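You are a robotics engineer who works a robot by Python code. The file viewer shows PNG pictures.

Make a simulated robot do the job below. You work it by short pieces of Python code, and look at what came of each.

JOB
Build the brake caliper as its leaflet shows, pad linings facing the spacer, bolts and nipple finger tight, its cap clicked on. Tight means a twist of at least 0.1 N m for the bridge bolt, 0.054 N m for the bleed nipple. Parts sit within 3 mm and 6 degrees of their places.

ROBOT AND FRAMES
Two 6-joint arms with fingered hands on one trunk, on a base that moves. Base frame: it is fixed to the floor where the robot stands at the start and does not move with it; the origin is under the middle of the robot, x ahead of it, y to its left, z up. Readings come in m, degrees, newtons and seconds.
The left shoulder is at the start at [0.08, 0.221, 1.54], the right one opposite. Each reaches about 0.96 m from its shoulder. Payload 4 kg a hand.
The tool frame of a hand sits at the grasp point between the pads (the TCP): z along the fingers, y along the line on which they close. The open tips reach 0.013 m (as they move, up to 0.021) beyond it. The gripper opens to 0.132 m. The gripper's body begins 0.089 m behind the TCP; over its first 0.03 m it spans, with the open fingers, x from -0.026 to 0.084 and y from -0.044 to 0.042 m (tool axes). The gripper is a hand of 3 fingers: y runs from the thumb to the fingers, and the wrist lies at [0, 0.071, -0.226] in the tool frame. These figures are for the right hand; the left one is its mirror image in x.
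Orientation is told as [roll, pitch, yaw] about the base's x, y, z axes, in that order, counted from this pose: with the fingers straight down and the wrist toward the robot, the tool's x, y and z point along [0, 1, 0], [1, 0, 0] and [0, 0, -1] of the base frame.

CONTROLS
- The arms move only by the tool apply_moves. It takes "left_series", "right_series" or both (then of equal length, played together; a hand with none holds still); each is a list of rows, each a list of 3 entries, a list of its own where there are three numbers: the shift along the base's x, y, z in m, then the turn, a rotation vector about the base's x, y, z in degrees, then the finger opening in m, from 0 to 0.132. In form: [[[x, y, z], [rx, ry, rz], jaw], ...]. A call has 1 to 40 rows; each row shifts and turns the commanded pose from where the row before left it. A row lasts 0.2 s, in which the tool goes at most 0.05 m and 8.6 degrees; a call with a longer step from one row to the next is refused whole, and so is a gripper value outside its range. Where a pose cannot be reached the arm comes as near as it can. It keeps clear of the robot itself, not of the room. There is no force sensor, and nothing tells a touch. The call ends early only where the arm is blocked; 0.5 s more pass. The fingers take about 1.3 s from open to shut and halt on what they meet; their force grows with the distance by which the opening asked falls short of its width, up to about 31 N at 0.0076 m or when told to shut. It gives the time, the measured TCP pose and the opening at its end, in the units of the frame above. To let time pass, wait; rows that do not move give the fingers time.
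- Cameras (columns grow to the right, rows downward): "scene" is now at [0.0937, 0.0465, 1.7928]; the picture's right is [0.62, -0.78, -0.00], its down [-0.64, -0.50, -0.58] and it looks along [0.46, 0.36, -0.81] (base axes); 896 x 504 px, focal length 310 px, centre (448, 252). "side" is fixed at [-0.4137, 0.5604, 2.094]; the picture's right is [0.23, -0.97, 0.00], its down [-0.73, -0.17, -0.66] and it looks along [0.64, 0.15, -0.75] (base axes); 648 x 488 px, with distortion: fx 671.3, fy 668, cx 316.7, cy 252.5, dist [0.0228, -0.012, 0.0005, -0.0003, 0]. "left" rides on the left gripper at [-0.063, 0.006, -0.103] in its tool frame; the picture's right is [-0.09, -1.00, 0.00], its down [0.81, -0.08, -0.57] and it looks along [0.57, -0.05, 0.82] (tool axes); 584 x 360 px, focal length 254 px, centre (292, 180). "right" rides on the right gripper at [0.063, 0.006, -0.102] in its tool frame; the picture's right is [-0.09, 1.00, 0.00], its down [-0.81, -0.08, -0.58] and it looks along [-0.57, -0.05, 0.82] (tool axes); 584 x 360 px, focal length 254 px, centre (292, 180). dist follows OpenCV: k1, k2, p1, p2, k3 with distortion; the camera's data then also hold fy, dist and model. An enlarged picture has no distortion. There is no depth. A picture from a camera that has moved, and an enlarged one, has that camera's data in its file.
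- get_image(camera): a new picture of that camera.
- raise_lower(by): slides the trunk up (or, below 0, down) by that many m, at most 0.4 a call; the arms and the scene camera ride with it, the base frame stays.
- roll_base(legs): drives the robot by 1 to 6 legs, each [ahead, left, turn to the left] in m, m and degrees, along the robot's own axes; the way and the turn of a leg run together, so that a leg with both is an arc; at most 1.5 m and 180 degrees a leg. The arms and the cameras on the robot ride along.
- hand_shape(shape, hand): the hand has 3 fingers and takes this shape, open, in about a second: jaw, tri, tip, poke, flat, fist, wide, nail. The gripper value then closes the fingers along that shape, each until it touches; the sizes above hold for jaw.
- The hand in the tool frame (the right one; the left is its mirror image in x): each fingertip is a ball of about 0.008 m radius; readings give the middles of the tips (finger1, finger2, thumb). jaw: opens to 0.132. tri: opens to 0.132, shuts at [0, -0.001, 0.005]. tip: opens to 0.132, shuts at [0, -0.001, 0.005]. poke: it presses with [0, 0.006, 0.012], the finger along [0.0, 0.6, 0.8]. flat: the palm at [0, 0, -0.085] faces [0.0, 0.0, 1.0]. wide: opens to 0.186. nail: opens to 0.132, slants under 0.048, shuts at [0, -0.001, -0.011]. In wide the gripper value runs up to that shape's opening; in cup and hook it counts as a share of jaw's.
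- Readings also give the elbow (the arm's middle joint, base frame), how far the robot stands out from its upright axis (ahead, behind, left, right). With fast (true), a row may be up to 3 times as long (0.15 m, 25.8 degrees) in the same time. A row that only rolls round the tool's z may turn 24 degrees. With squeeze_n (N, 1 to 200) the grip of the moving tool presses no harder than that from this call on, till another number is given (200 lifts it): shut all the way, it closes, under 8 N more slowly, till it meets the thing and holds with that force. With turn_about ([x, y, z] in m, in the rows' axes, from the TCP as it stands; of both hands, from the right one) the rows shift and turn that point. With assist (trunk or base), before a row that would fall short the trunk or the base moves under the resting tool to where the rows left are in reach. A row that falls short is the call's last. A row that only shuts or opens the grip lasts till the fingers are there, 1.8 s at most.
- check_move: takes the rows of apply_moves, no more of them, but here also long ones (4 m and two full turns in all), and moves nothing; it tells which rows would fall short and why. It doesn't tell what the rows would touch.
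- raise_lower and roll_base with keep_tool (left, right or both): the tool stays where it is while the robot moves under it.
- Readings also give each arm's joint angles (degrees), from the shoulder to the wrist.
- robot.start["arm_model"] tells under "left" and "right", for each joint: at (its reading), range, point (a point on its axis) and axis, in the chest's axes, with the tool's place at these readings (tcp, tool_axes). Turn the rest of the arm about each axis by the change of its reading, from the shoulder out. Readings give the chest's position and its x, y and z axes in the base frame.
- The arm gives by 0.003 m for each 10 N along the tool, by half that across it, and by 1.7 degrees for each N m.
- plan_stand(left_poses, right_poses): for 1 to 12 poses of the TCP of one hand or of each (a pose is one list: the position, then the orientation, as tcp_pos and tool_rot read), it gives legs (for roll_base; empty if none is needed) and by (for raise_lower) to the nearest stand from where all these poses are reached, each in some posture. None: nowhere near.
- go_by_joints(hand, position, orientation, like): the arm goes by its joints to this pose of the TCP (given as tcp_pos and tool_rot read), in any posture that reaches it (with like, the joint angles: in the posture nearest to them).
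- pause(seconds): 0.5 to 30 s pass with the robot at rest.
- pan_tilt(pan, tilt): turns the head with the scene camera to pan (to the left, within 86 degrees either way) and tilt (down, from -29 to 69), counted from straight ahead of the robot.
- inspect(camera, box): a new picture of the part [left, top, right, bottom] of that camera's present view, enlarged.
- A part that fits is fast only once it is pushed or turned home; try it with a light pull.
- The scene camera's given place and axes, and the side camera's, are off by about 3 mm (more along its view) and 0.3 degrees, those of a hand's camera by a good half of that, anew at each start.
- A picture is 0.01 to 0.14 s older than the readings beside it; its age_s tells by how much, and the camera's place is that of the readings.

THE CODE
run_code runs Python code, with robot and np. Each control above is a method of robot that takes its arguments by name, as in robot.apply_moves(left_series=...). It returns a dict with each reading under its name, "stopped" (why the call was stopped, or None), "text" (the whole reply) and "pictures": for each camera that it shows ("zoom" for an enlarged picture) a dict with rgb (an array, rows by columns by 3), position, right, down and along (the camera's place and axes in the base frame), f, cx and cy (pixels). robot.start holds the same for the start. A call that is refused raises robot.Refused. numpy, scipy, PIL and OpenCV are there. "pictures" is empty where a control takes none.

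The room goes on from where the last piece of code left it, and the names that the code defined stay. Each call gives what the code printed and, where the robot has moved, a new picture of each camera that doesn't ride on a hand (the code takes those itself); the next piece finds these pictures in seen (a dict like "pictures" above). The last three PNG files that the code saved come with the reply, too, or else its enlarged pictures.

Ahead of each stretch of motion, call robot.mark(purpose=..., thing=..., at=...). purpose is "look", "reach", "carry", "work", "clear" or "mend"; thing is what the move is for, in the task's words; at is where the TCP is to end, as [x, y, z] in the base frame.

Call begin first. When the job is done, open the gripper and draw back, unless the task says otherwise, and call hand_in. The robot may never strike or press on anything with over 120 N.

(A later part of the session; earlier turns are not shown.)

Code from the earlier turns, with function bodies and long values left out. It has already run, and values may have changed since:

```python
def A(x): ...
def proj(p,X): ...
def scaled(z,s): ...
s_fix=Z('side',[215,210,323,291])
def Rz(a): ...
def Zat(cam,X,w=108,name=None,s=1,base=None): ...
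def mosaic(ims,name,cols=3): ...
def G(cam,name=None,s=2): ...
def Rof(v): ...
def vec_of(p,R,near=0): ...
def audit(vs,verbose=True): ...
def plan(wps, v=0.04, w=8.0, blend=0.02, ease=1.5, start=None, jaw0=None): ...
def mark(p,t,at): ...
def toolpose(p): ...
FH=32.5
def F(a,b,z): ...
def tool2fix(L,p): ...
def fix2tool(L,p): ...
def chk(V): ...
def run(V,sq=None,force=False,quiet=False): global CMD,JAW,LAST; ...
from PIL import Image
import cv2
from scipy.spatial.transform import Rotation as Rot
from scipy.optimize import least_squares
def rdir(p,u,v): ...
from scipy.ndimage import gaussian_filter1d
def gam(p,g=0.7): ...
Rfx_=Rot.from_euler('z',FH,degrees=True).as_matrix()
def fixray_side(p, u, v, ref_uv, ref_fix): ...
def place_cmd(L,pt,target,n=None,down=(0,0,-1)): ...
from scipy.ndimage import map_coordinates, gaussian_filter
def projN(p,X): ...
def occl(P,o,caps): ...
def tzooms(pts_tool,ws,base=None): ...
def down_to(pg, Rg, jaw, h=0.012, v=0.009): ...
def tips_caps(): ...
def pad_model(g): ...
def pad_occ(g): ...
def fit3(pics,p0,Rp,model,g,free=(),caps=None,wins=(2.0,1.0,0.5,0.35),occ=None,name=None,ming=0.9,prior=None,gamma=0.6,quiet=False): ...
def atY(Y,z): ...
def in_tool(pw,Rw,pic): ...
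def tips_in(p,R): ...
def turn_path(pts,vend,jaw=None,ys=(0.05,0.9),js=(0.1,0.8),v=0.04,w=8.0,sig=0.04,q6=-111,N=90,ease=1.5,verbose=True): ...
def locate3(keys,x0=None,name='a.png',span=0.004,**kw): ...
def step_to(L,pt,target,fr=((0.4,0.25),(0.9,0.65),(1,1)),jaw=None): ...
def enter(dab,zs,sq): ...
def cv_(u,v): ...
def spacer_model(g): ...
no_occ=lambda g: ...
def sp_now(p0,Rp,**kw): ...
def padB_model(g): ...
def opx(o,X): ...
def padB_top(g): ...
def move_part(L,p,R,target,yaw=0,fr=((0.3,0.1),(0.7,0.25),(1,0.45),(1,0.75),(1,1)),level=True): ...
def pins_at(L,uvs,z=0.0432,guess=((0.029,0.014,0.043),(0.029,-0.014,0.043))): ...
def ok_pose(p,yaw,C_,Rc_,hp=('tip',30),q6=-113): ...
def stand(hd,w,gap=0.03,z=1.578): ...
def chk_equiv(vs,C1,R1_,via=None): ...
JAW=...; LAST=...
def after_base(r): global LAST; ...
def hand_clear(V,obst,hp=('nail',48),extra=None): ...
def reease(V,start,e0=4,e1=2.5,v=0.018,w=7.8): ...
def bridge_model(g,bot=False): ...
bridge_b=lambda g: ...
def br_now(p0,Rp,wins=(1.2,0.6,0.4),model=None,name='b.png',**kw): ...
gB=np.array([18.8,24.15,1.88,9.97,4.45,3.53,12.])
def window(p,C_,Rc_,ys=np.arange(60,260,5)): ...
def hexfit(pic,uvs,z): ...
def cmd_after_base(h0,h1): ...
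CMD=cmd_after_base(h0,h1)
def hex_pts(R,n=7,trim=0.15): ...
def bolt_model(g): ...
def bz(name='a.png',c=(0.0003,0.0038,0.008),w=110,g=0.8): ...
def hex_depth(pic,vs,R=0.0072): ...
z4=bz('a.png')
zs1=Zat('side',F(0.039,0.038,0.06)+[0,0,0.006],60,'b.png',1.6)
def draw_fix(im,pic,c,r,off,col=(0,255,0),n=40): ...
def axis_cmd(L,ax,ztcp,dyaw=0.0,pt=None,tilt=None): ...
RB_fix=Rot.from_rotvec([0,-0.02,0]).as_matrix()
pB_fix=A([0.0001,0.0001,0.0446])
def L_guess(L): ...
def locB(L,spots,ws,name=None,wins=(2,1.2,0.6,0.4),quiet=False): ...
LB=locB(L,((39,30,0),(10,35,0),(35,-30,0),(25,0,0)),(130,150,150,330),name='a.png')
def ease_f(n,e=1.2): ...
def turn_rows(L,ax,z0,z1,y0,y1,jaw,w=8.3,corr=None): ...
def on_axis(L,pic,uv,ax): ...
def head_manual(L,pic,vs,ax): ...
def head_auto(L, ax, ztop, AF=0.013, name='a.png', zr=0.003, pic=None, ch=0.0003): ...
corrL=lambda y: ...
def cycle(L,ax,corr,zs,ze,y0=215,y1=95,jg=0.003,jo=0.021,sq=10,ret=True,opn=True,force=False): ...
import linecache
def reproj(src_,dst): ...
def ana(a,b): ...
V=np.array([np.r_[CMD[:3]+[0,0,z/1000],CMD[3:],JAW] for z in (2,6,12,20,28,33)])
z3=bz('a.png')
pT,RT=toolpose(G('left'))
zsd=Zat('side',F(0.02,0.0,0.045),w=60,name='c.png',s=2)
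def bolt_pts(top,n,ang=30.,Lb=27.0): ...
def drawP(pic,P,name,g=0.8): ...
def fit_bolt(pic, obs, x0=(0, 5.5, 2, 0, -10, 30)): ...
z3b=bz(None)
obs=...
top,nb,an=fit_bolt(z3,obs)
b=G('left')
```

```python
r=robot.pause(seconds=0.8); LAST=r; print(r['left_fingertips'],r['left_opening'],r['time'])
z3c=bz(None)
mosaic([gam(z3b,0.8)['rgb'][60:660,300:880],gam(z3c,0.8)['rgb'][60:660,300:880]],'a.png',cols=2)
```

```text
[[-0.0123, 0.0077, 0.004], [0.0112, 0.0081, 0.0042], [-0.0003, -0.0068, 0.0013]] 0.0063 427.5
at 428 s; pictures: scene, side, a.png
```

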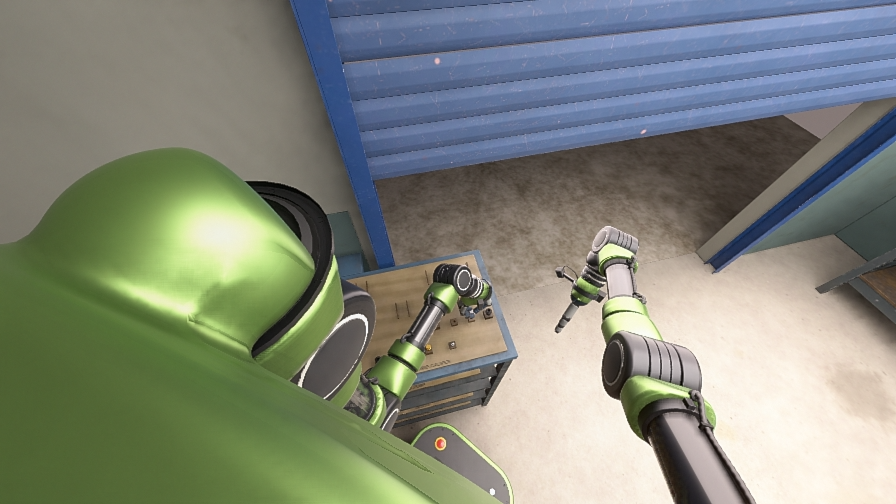

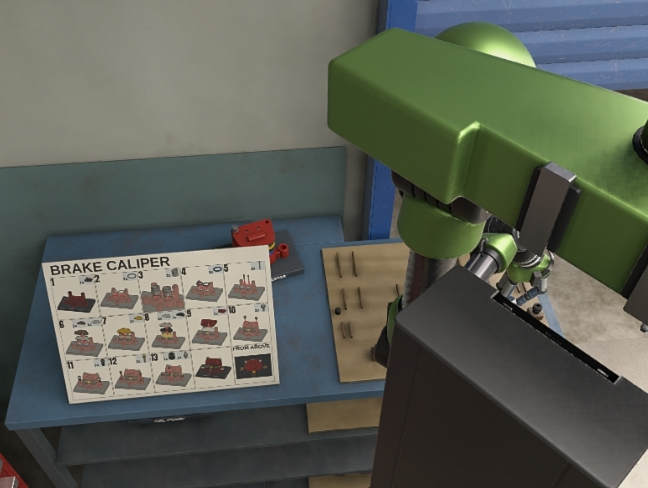

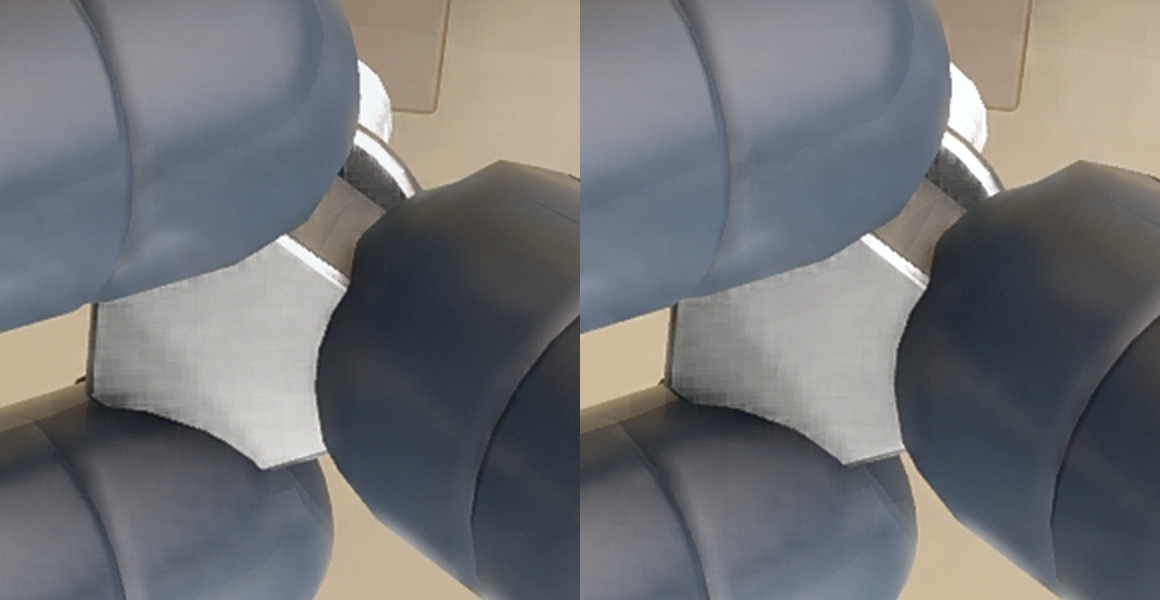

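```python
r=run(np.array([np.r_[CMD,JAW]]),sq=4,quiet=True); print(r['left_fingertips'],r['left_opening'],r['time'])
z3d=bz(None)
r=robot.pause(seconds=0.8); LAST=r; print(r['left_fingertips'],r['left_opening'],r['time'])
z3e=bz(None)
mosaic([gam(z_,0.8)['rgb'][60:600,330:780] for z_ in (z3c,z3d,z3e)],'a.png',cols=3)
```

```text
[[-0.0119, 0.0086, 0.0051], [0.0118, 0.0083, 0.0048], [-0.0003, -0.0081, 0.0028]] 0.0047 428.3
[[-0.0119, 0.009, 0.0043], [0.0119, 0.0079, 0.0047], [-0.0002, -0.0081, 0.0032]] 0.0047 429.1
at 429 s; pictures: scene, side, a.png
```

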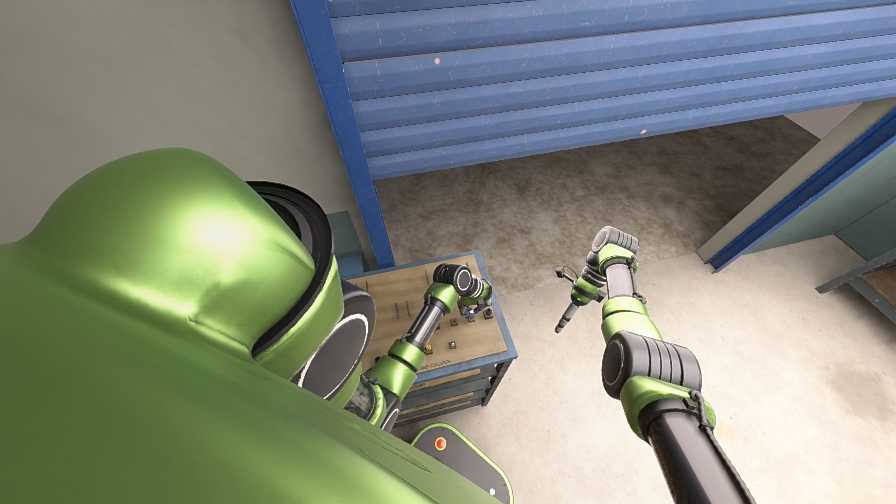

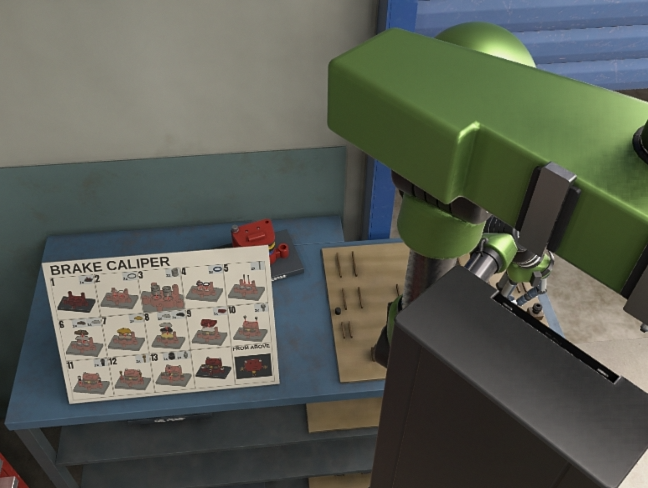

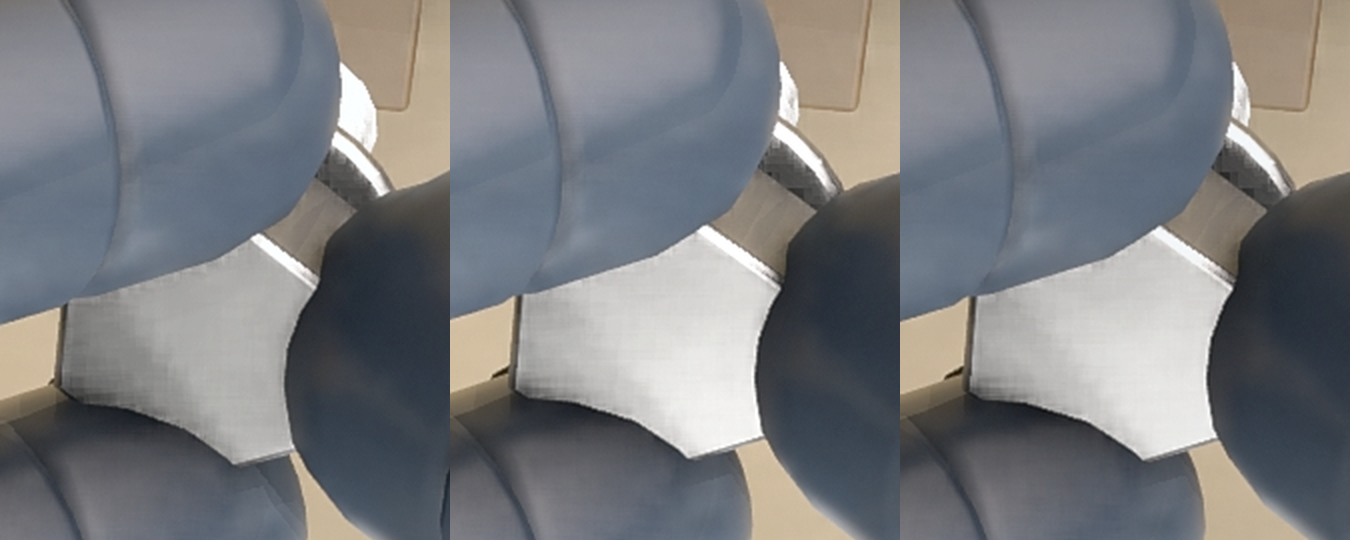

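```python
def P3(u,v): return (u-900+330,v+60)
obs=[('T',)+P3(970,305),('T',)+P3(967,380),('T',)+P3(1165,226),('T',)+P3(1228,274),('T',)+P3(1155,459),('T',)+P3(1208,440),('F',)+P3(1235,123),('F',)+P3(1270,152),('F',)+P3(1292,187),('S',)+P3(1240,68),('S',)+P3(1250,105),('B',)+P3(1220,175),('B',)+P3(1265,204)]
top,nb,an=fit_bolt(z3e,obs)
tipb=A([0.0002,0.0035,0.0295])
yaw0=212; Rc3=Rof(np.r_[0,0,0,0,0,yaw0]); pc=F(0.0419,-0.038,0.0454+0.007)-Rc3@tipb-A([0.001,0.0,0.0])
V=plan([(0.535,0.47,0.985,125,JAW,0,0),(0.56,0.74,1.025,175,JAW,0,0),(pc[0],pc[1]-0.03,pc[2]+0.008,209,JAW,0,0),(*pc,yaw0,JAW,0,0)],v=0.035,w=7,blend=0.05,ease=2.5)
print(len(V),audit(V),chk(V)); print(pc)
```

```text
bolt [-0.67  5.91  1.84 -0.48 -5.26 31.55] res [ 0.03 -0.08 -0.08 -0.23 -0.   -0.12  0.22  0.24  0.09 -0.16  0.08 -0.17 -0.04]
20 {'joint': (6.581, 19), 'elbow': (80.58, 19), 'leaf': (0.063, 19), 'camleaf': (0.144, 13), 'post': (0.087, 12), 'wall': (0.042, 19)} ok
[0.6084 0.9231 1.0108]
at 429 s; pictures: scene, side
```

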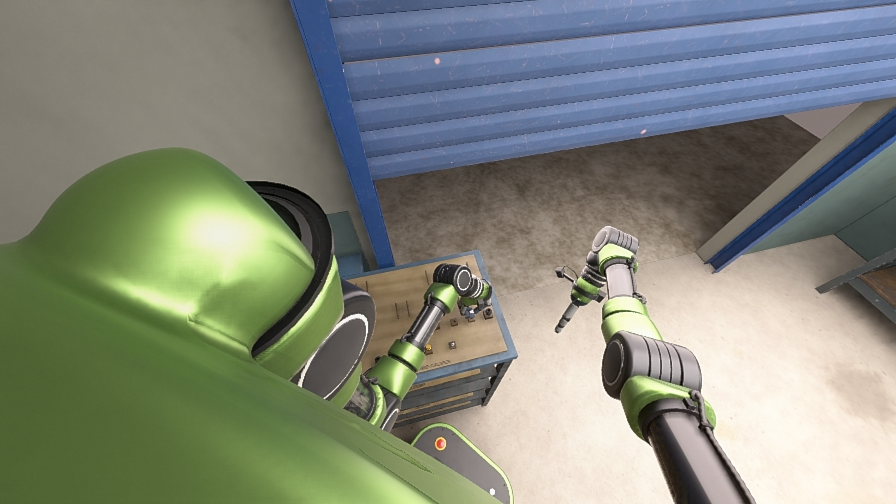

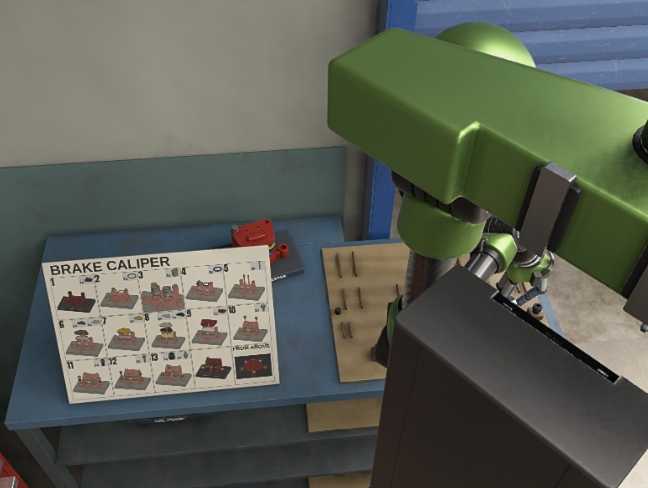

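```python
r=run(V,sq=4); print(LAST['left_fingertips'],LAST['left_opening'])
b=G('left','c.png',2); z4=bz('a.png')
zs2=Zat('side',F(0.041,-0.038,0.052)+[0,0,0.006],30,'b.png',1.8)
```

```text
t 433.7 stop None | tcp [0.6108 0.9223 1.0124] tilt [-0.15 -0.33] yaw 211.8 | meas-cmd mm [ 2.4 -0.8  1.6] [-0.15 -0.33 -0.2 ] | open 0.0047 trunk 1.5781
[[-0.0122, 0.0073, 0.0038], [0.0119, 0.0079, 0.0047], [-0.0002, -0.0081, 0.0032]] 0.0047
at 434 s; pictures: scene, side, c.png, a.png, b.png
```

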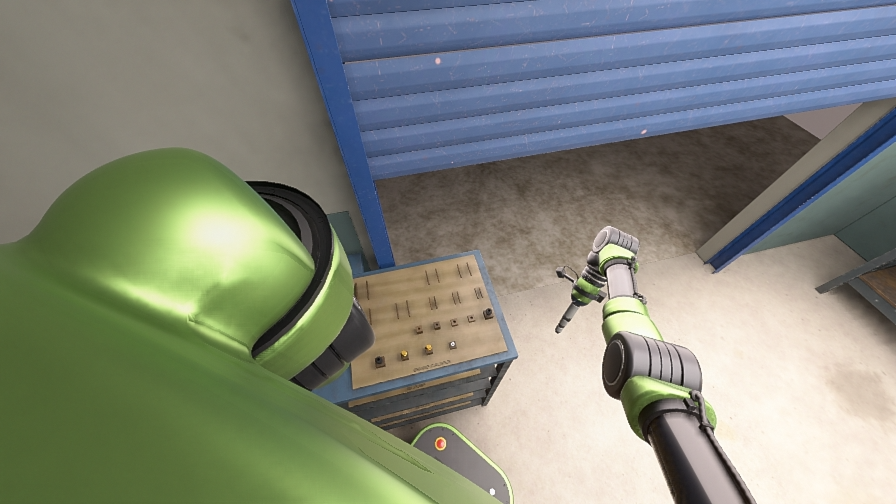

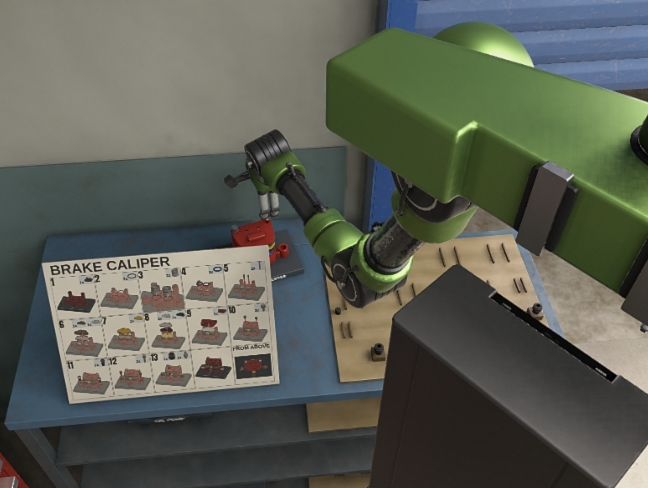

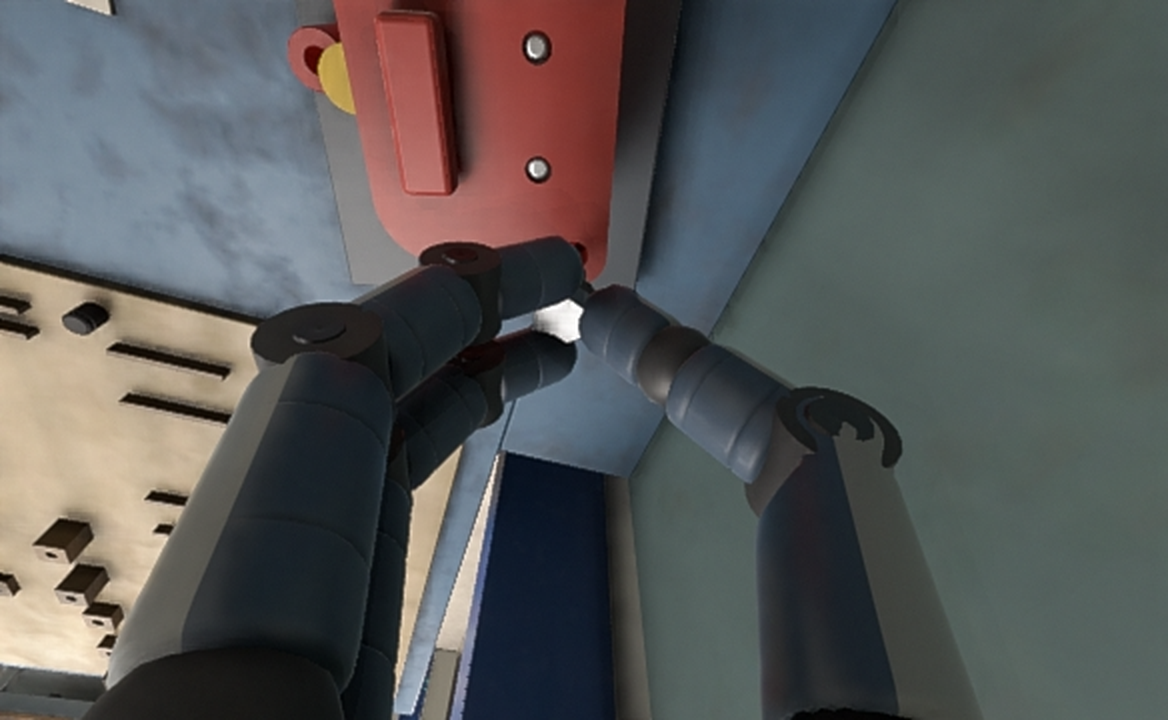

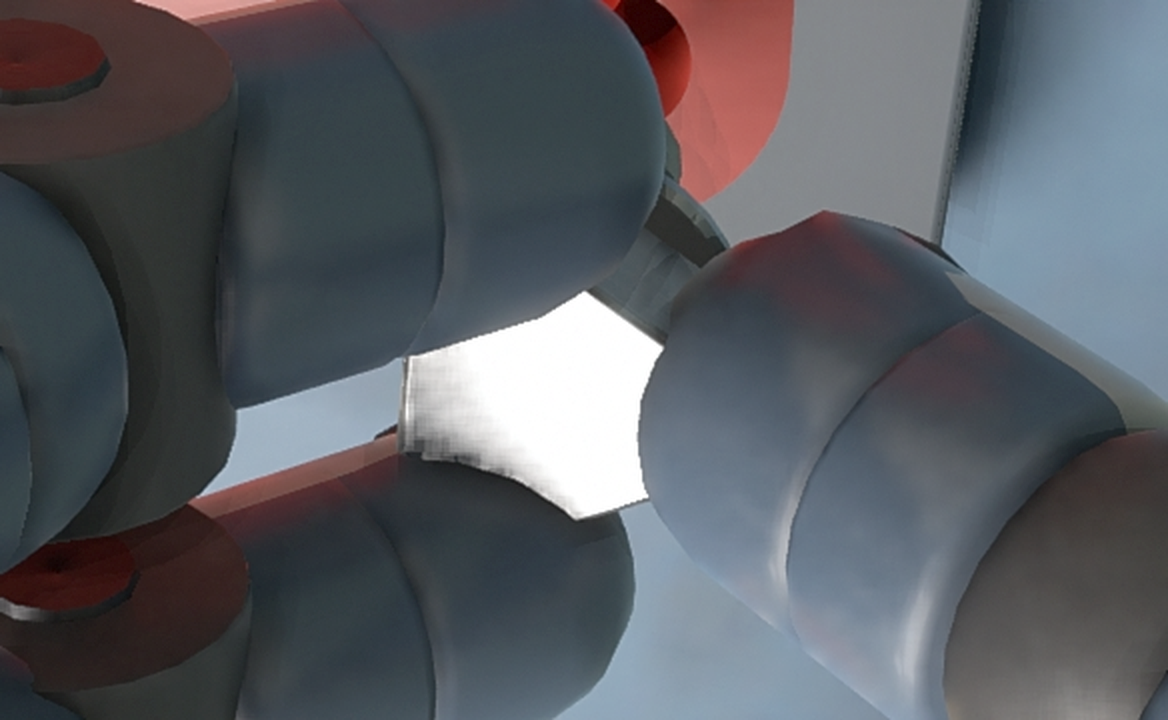

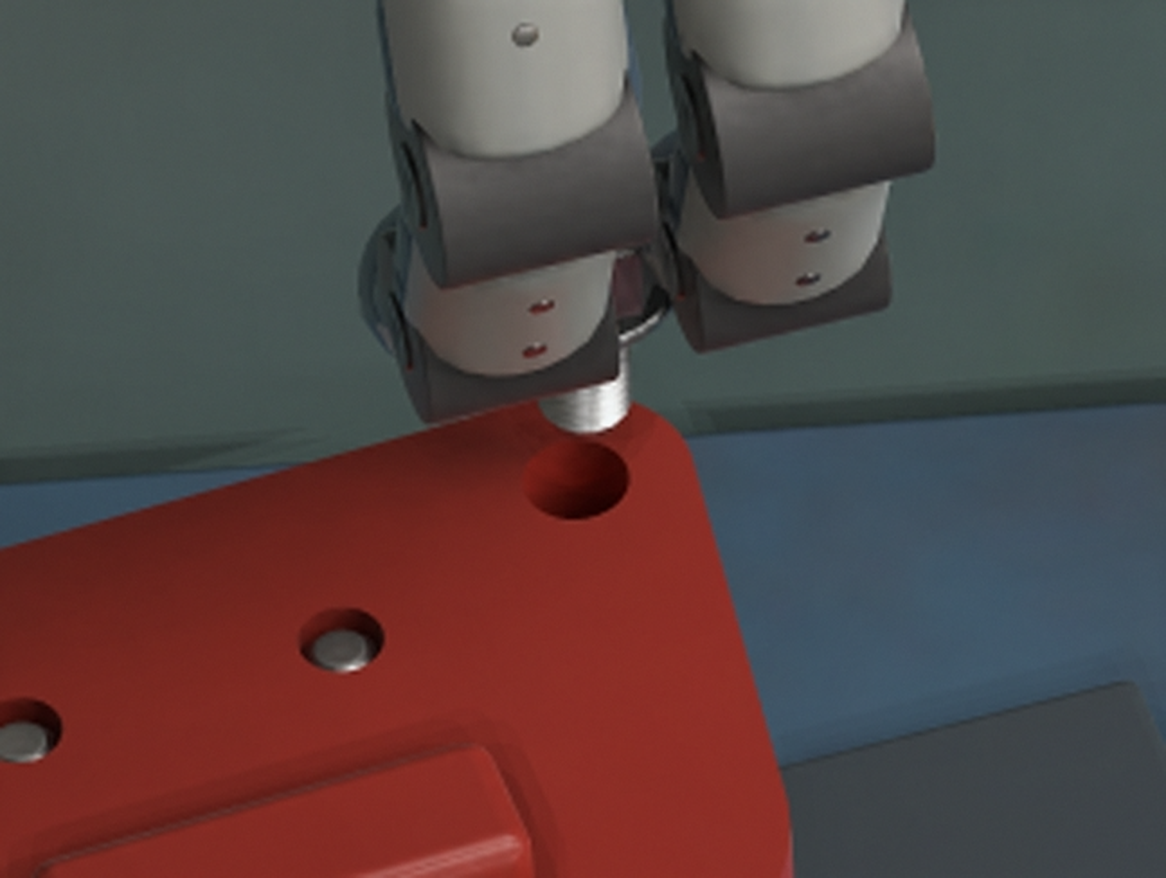

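```python
BOLTS_IN=[((39,38),9.0)]
Lg=L_guess(LB)
RB_rot=Rz(2.2)@RB_fix; pB_rot=A([0.039,0.038,0])+Rz(2.2)@(pB_fix-A([0.039,0.038,0]))
p0=fix2tool(Lg,pB_rot); Rp=Lg['R'].T@RB_rot
def brR(p0,Rp,name='a.png',wins=(3,2,1.2,0.6,0.4)):
    base=G('left'); pics=tzooms([p0+Rp@A(v)/1000 for v in ((39,-32,0),(10,-30,0),(29,0,0),(15,-10,0))],(110,130,150,260),base)
    return fit3(pics,p0,Rp,bridge_model,gB,caps=tips_caps()+[(A([0,5.,2]),A([0,5.,10]),9.),(A([0,5.,10]),A([0,3.,27]),4.6)],name=name,wins=wins,gamma=0.8,prior=0.5)[:2]
p6,R6=brR(p0,Rp); p6,R6=brR(p6,R6,wins=(1.0,0.6,0.4))
hole_t=p6+R6@A([0.039,-0.038,0]); print('hole in tool',(hole_t*1000).round(2))
obs=[('T',405,360),('T',403,440),('T',592,289),('T',660,340),('T',585,519),('T',642,501),('F',672,177),('F',705,208),('F',727,243),('S',668,125),('S',681,160),('B',650,231),('B',695,265)]
top,nb,an=fit_bolt(z4,obs)
# post hole in the old side picture, drawn in the present zoom
old=reproj(s_fix,zs2); mosaic([old[300:700,400:800],zs2['rgb'][300:700,400:800]],'b.png',cols=2)
```

```text
part at [-37.93  44.37  37.61] a [-0.0519 -0.9985 -0.0171] up [ 0.0078  0.0167 -0.9998] n 272 inl 259 med 0.036 g [18.8  24.15  1.88  9.97  4.45  3.53 12.  ]
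part at [-37.93  44.36  37.67] a [-0.0516 -0.9985 -0.0169] up [ 0.0064  0.0166 -0.9998] n 272 inl 258 med 0.034 g [18.8  24.15  1.88  9.97  4.45  3.53 12.  ]
hole in tool [-1.99  3.46 37.22]
bolt [-0.79  5.68  1.41 -2.1  -4.47 32.35] res [ 0.04 -0.19 -0.29 -0.41 -0.11 -0.16  0.53  0.38  0.2  -0.4   0.24 -0.15 -0.21]
at 434 s; pictures: a.png, b.png
```

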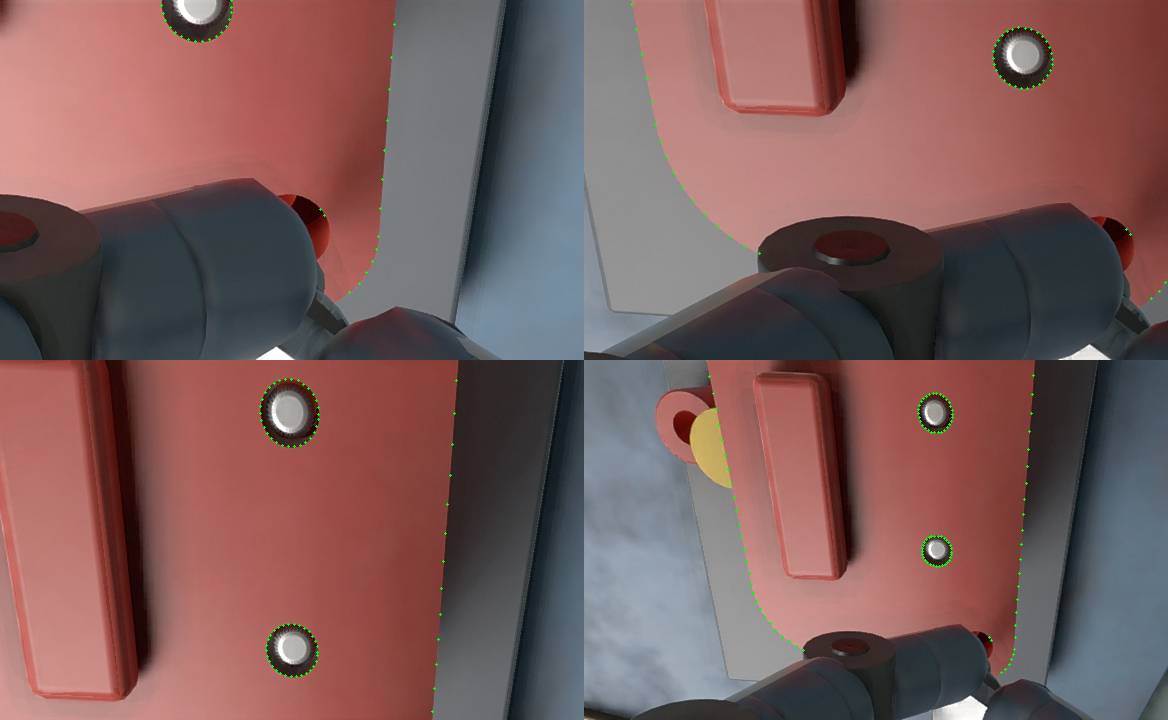

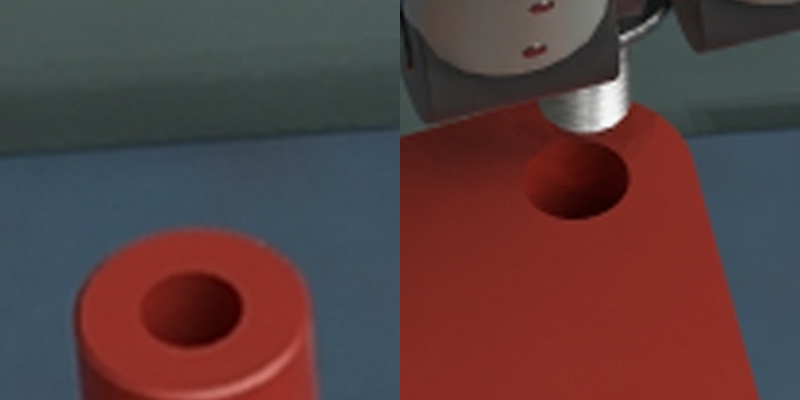

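```python
post_uv=(592.0,610.0); hole_uv=(576.5,480.0)
o,rr=fixray_side(zs2,*hole_uv,post_uv,(0.039,-0.038,0.0332)); Xh=o+rr*(0.0454-o[2])/rr[2]; print('hole in fixture by side cam',(Xh*1000).round(2))
# bridge frame -> fixture: left hole stays on bolt 1
def L_from_bridge(p,R,Xr,Xl=A([0.039,0.038,0.0454]),cmd=None):
    d=Xr-Xl; ang=np.degrees(np.arctan2(d[0],-d[1])); Rb=Rz(ang)@RB_fix; Rf=Rb@R.T
    return dict(p=Xr-Rf@(p+R@A([0.039,-0.038,0])),R=Rf,cmd=CMD.copy(),x=LB['x']),ang
LR,ang=L_from_bridge(p6,R6,Xh); print(ang,vec_of(LR['p']*1000,LR['R'],CMD[5]-FH).round(2))
o,rr=fixray_side(zs2,586,400,hole_uv,Xh)
for z_ in (0.051,0.052,0.053,0.054,0.055): X=o+rr*(z_-o[2])/rr[2]; print((X*1000).round(2),(fix2tool(LR,X)*1000).round(2))
nbn=nb/np.linalg.norm(nb); print('hand cam tip',(top+nbn*0.0263)*1000)
im=zs2['rgb'].copy(); offp=A(hole_uv)-proj(zs2,F(*Xh))
for X,r_ in ((tool2fix(LR,top+nbn*0.0263),0.004),(Xh,0.00445),(tool2fix(LR,top+nbn*0.009),0.0085)): draw_fix(im,zs2,X,r_,offp)
Image.fromarray(cv2.resize(im[200:600,400:800],None,fx=2.2,fy=2.2)).save('a.png')
```

```text
hole in fixture by side cam [ 42.4  -38.35  45.4 ]
2.5514079362968305 [ 45.72 -40.17  82.65  -0.31  -0.19 179.59]
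[ 45.73 -40.47  51.  ] [ 0.13  0.09 31.65]
[ 44.78 -40.25  52.  ] [-0.08  1.05 30.64]
[ 43.82 -40.03  53.  ] [-0.29  2.   29.64]
[ 42.87 -39.81  54.  ] [-0.5   2.95 28.63]
[ 41.91 -39.59  55.  ] [-0.7   3.9  27.63]
hand cam tip [-1.7483  3.6299 27.6172]
at 434 s; pictures: a.png
```

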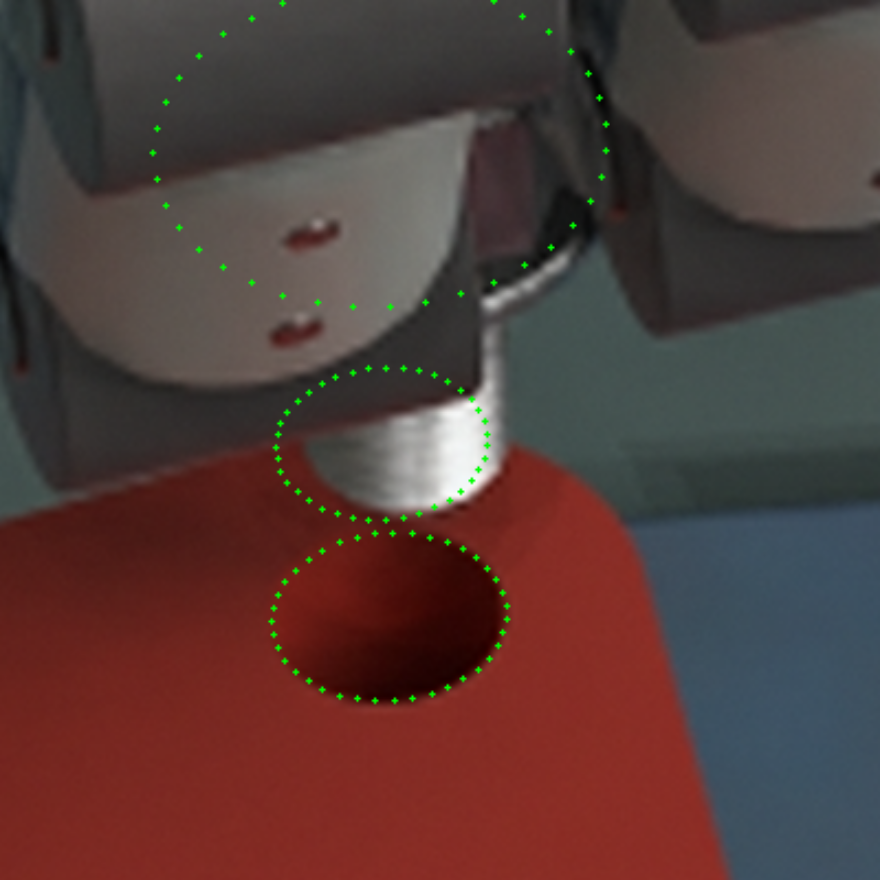

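```python
tipb=A([-0.00065,0.0036,0.0280])
pc,Rc3,Rf2,o2=place_cmd(LR,tipb,Xh+[0,0,0.0018])
V=down_to(pc,Rc3,JAW,h=0.002,v=0.004); print(V.round(4))
r=run(V,sq=4); print(LAST['left_fingertips'])
z5=bz('a.png'); zs3=Zat('side',F(0.041,-0.038,0.052)+[0,0,0.006],30,'b.png',1.8)
p7,R7=brR(p6-Rof(CMD).T@(V[-1,:3]-LR['cmd'][:3]),R6,name=None,wins=(2,1.0,0.6,0.4)); print('hole in tool',((p7+R7@A([0.039,-0.038,0]))*1000).round(2))
```

```text
[[  0.6083   0.9233   1.0097   0.       0.     212.       0.002 ]
 [  0.6081   0.9239   1.0071   0.       0.     212.       0.002 ]
 [  0.6079   0.9242   1.0045   0.       0.     212.       0.002 ]
 [  0.6079   0.9243   1.0034   0.       0.     212.       0.002 ]]
t 435.0 stop None | tcp [0.6107 0.9239 1.0049] tilt [-0.15 -0.33] yaw 211.8 | meas-cmd mm [ 2.8 -0.4  1.5] [-0.15 -0.33 -0.2 ] | open 0.0047 trunk 1.5781
[[-0.0122, 0.0073, 0.0038], [0.0119, 0.0079, 0.0047], [-0.0002, -0.0081, 0.0032]]
part at [-36.96  44.68  29.89] a [-0.0518 -0.9985 -0.0171] up [ 0.0068  0.0167 -0.9998] n 253 inl 248 med 0.038 g [18.8  24.15  1.88  9.97  4.45  3.53 12.  ]
hole in tool [-1.03  3.77 29.45]
at 435 s; pictures: scene, side, a.png, b.png
```

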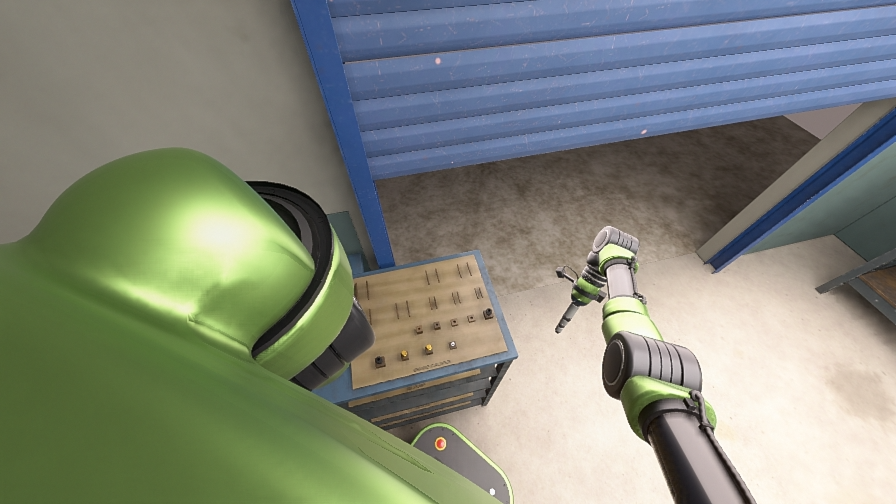

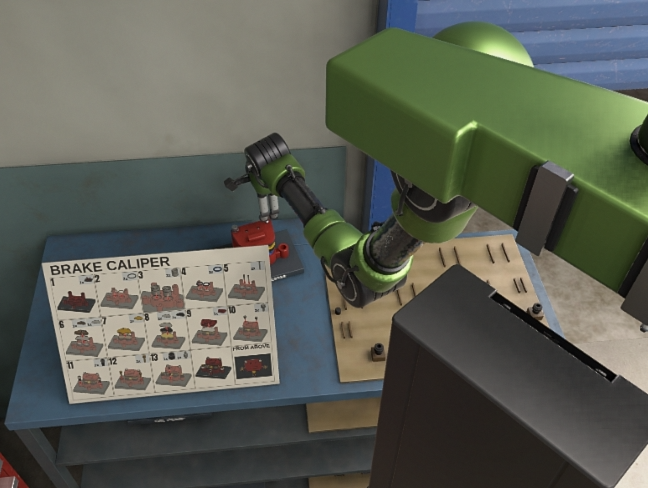

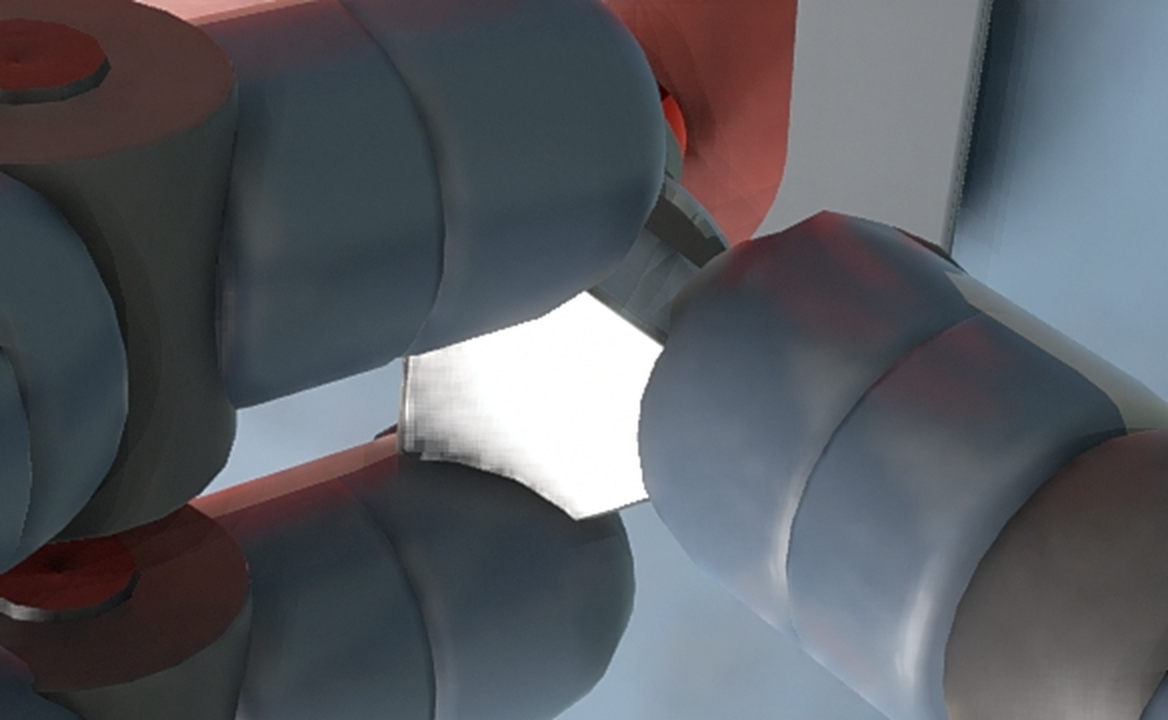

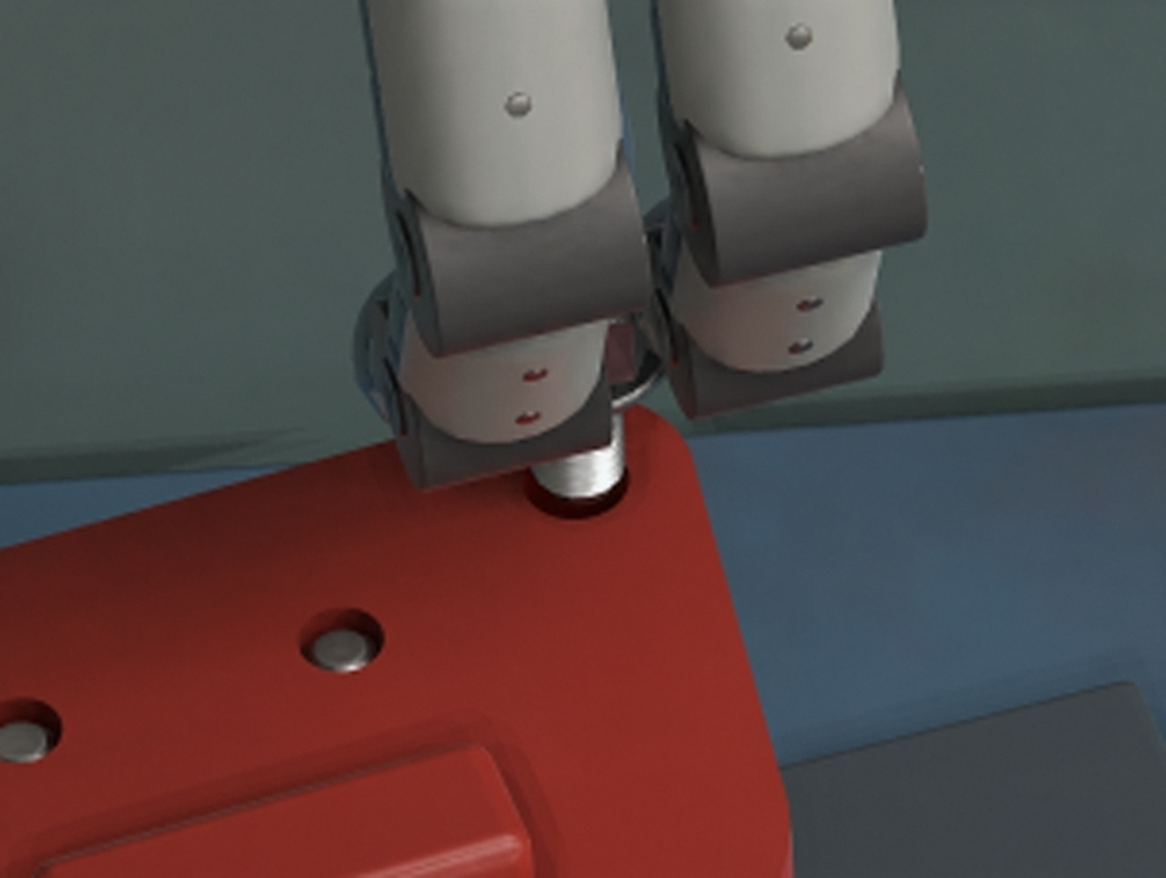

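```python
r=enter((-0.1,0.38),[0.8,1.8,3.2,5.0,7.5,10,11.5],4); print(LAST['left_fingertips'])
z6=bz('a.png'); zs3=Zat('side',F(0.041,-0.038,0.052)+[0,0,0.006],30,'b.png',1.8)
p8,R8=brR(p7-A([0,0,0.0115]),R7,name=None,wins=(2,1.0,0.6,0.4)); print('hole in tool',((p8+R8@A([0.039,-0.038,0]))*1000).round(2))
```

```text
t 437.2 stop None | tcp [0.6081 0.9244 0.9938] tilt [-0.15 -0.33] yaw 211.8 | meas-cmd mm [ 0.5 -0.1  1.9] [-0.15 -0.33 -0.2 ] | open 0.0047 trunk 1.5781
[[-0.0122, 0.0073, 0.0038], [0.0119, 0.0079, 0.0047], [-0.0002, -0.0081, 0.0032]]
part at [-36.67  43.84  19.07] a [-0.0503 -0.9941  0.0961] up [-0.0028 -0.0961 -0.9954] n 179 inl 105 med 0.078 g [18.8  24.15  1.88  9.97  4.45  3.53 12.  ]
hole in tool [-0.68  3.16 22.89]
at 437 s; pictures: scene, side, a.png, b.png
```

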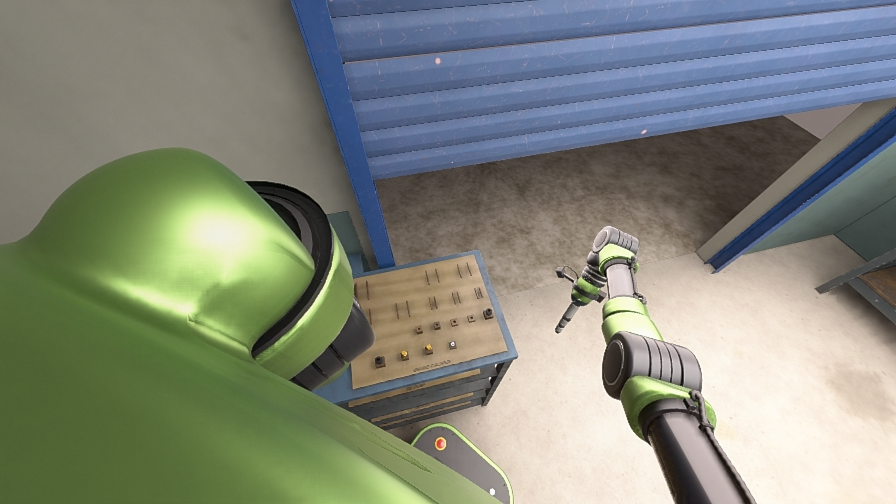

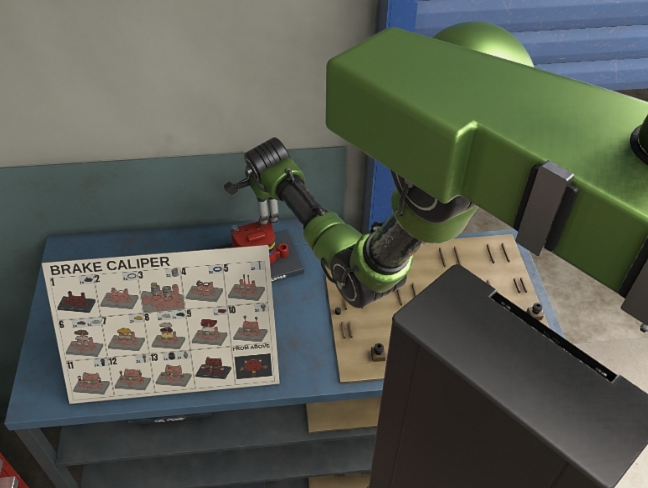

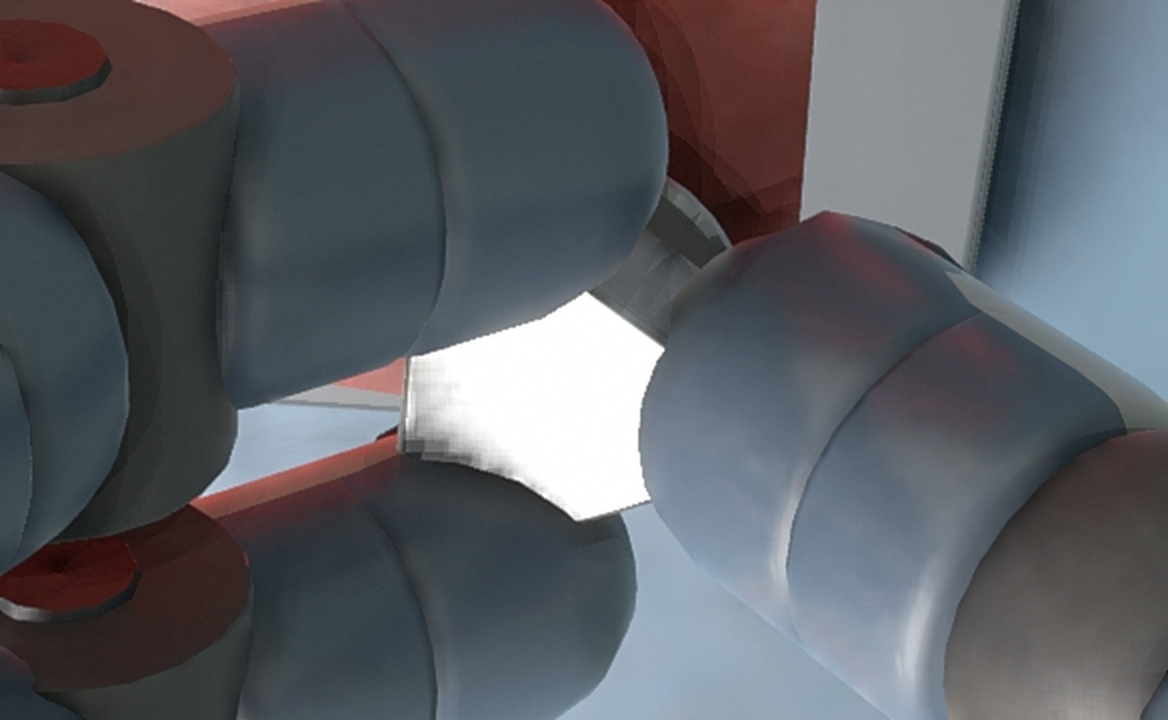

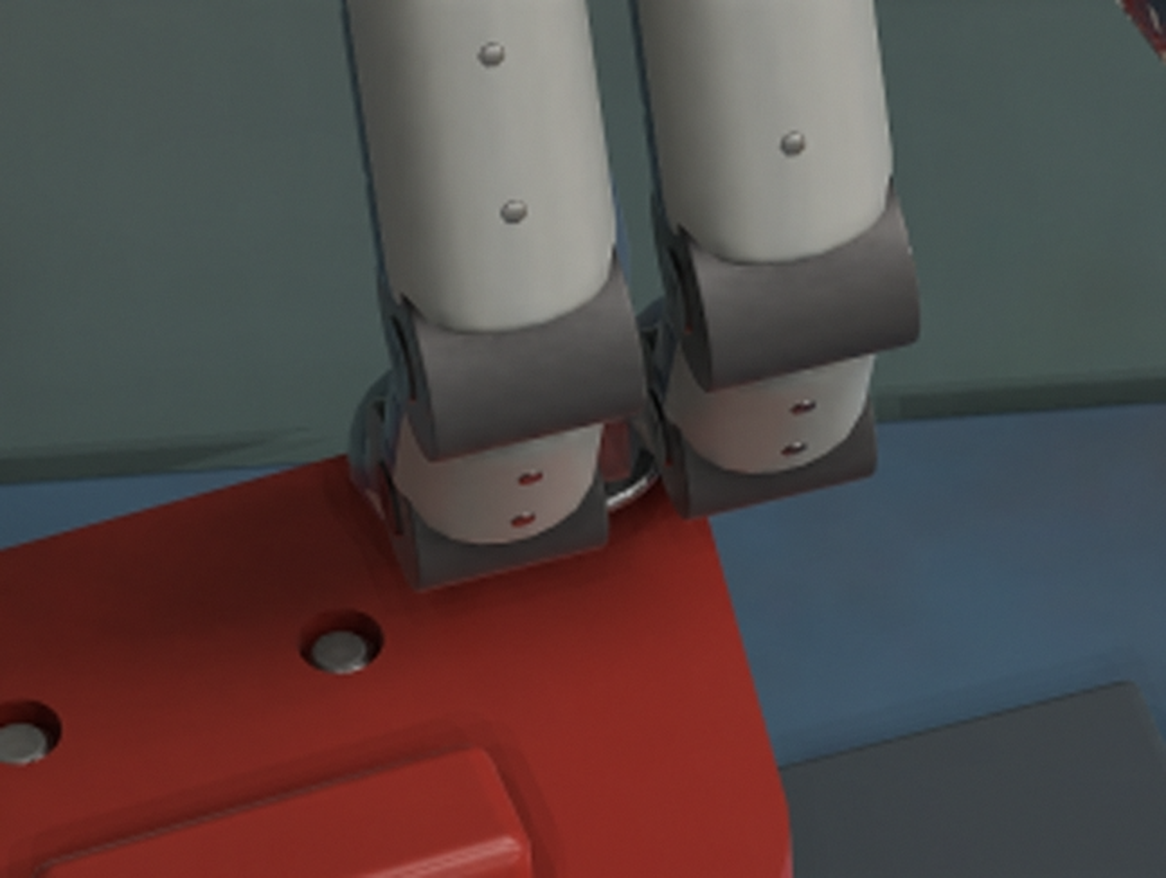

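```python
_o,_r=fixray_side(zs2,*post_uv,post_uv,(0.039,-0.038,0.0332)); SIDE_O=_o.copy()
def infix(p):
    q=dict(p); q['position']=SIDE_O
    for k in ('right','down','along'): q[k]=Rfx_.T@A(p[k])
    return q
def br_side(x0,pic=None,name='a.png',wins=(2.5,1.5,0.9),use=None,ref=False):
    pic=infix(Zat('side',F(0.02,0.0,0.045),w=62,s=1) if pic is None else pic); M_,lab=bridge_model(gB); x=A(x0,float)
    Gm=gaussian_filter(pic['rgb'].astype(float),(1.0,1.0,0)); caps=[(tool2fix(L_guess(LR),a/1000)*1000,tool2fix(L_guess(LR),b_/1000)*1000,r_+2.5) for a,b_,r_ in tips_caps()] if not ref else []
    def pose(y):
        R=Rz(y[2])@RB_fix; return pB_fix+A([y[0],y[1],0])/1000+M_[:,:3]/1000@R.T,M_[:,3:5]@R[:,:2].T,R
    for win in wins:
        P,N,R=pose(x); ok=(M_[:,0]>-8)&~((M_[:,0]>26)&(M_[:,1]>26))
        if caps: ok&=~occl(P,pic['position'],caps)
        if use is not None: ok&=use(M_)
        ts=np.linspace(-win,win,41)/1000; idx=[];uv=[]
        for i in np.where(ok)[0]:
            q=projN(pic,P[i]+ts[:,None]*N[i])
            if q.min()<2 or q[:,0].max()>Gm.shape[1]-3 or q[:,1].max()>Gm.shape[0]-3: continue
            pr=np.stack([map_coordinates(Gm[:,:,c],[q[:,1],q[:,0]],order=1) for c in range(3)],1)
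            gr=gaussian_filter1d(np.linalg.norm(np.gradient(pr,axis=0),axis=1)/np.linalg.norm(q[1]-q[0]),1.2); k=gr.argmax()
            if k in (0,40) or gr[k]<1.5: continue
            idx.append(i); uv.append(q[k]+(q[k+1]-q[k-1])/2*0.5*(gr[k-1]-gr[k+1])/(gr[k-1]-2*gr[k]+gr[k+1]))
        idx=np.array(idx); uv=np.array(uv); o=pic['position']; D=pic['along']+np.outer((uv[:,0]-pic['cx'])/pic['f'],pic['right'])+np.outer((uv[:,1]-pic['cy'])/pic['f'],pic['down'])
        def res(y):
            P,N,R=pose(y); X=o+D*(((P[idx]-o)@R[:,2])/(D@R[:,2]))[:,None]; return ((X-P[idx])*N[idx]).sum(1)*1000
        x=least_squares(res,x,loss='soft_l1',f_scale=0.15).x; rr=res(x)
    P,N,R=pose(x); H=[(pB_fix+A([x[0],x[1],0])/1000+R@A([0.039,s*0.038,0]))*1000 for s in (1,-1)]
    print('bridge',x.round(2),'holes',H[0].round(2),H[1].round(2),'n',len(rr),'med',np.median(abs(rr)).round(3))
    if name:
        im=scaled(pic,2)['rgb'].copy()
        for u,v in projN(pic,P[idx]): cv2.circle(im,(int(2*u+1),int(2*v+1)),2,(0,255,0),-1)
        Image.fromarray(im).save(name)
    return x,H[1]/1000
br_side((0,0,0),pic=zs1,name=None,ref=True,use=lambda M_:M_[:,0]<40)
br_side((1.6,-1.7,2.5),pic=zsd,name='b.png',ref=True)
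xb,Xh=br_side((1.6,-1.7,2.5))
```

```text
Traceback (most recent call last):
  File "code409", line 34, in <module>
    br_side((0,0,0),pic=zs1,name=None,ref=True,use=lambda M_:M_[:,0]<40)
    ~~~~~~~^^^^^^^^^^^^^^^^^^^^^^^^^^^^^^^^^^^^^^^^^^^^^^^^^^^^^^^^^^^^^
  File "code409", line 7, in br_side
    pic=infix(Zat('side',F(0.02,0.0,0.045),w=62,s=1) if pic is None else pic); M_,lab=bridge_model(gB); x=A(x0,float)
                                                                                                          ~^^^^^^^^^^
TypeError: A() takes 1 positional argument but 2 were given
at 437 s; pictures: none, as the robot has not moved
```

```python
s_=''.join(linecache.getlines('code409')).replace('x=A(x0,float)','x=np.array(x0,float)')
exec(s_)
```

```text
bridge [-0.06 -0.54  0.36] holes [38.79 37.8  45.38] [ 39.27 -38.2   45.38] n 72 med 0.066
bridge [ 1.81 -2.3   2.55] holes [39.17 37.5  45.38] [ 42.55 -38.42  45.38] n 163 med 0.059
bridge [ 1.68 -2.05  2.46] holes [39.11 37.69 45.38] [ 42.37 -38.24  45.38] n 106 med 0.115
at 437 s; pictures: a.png
```

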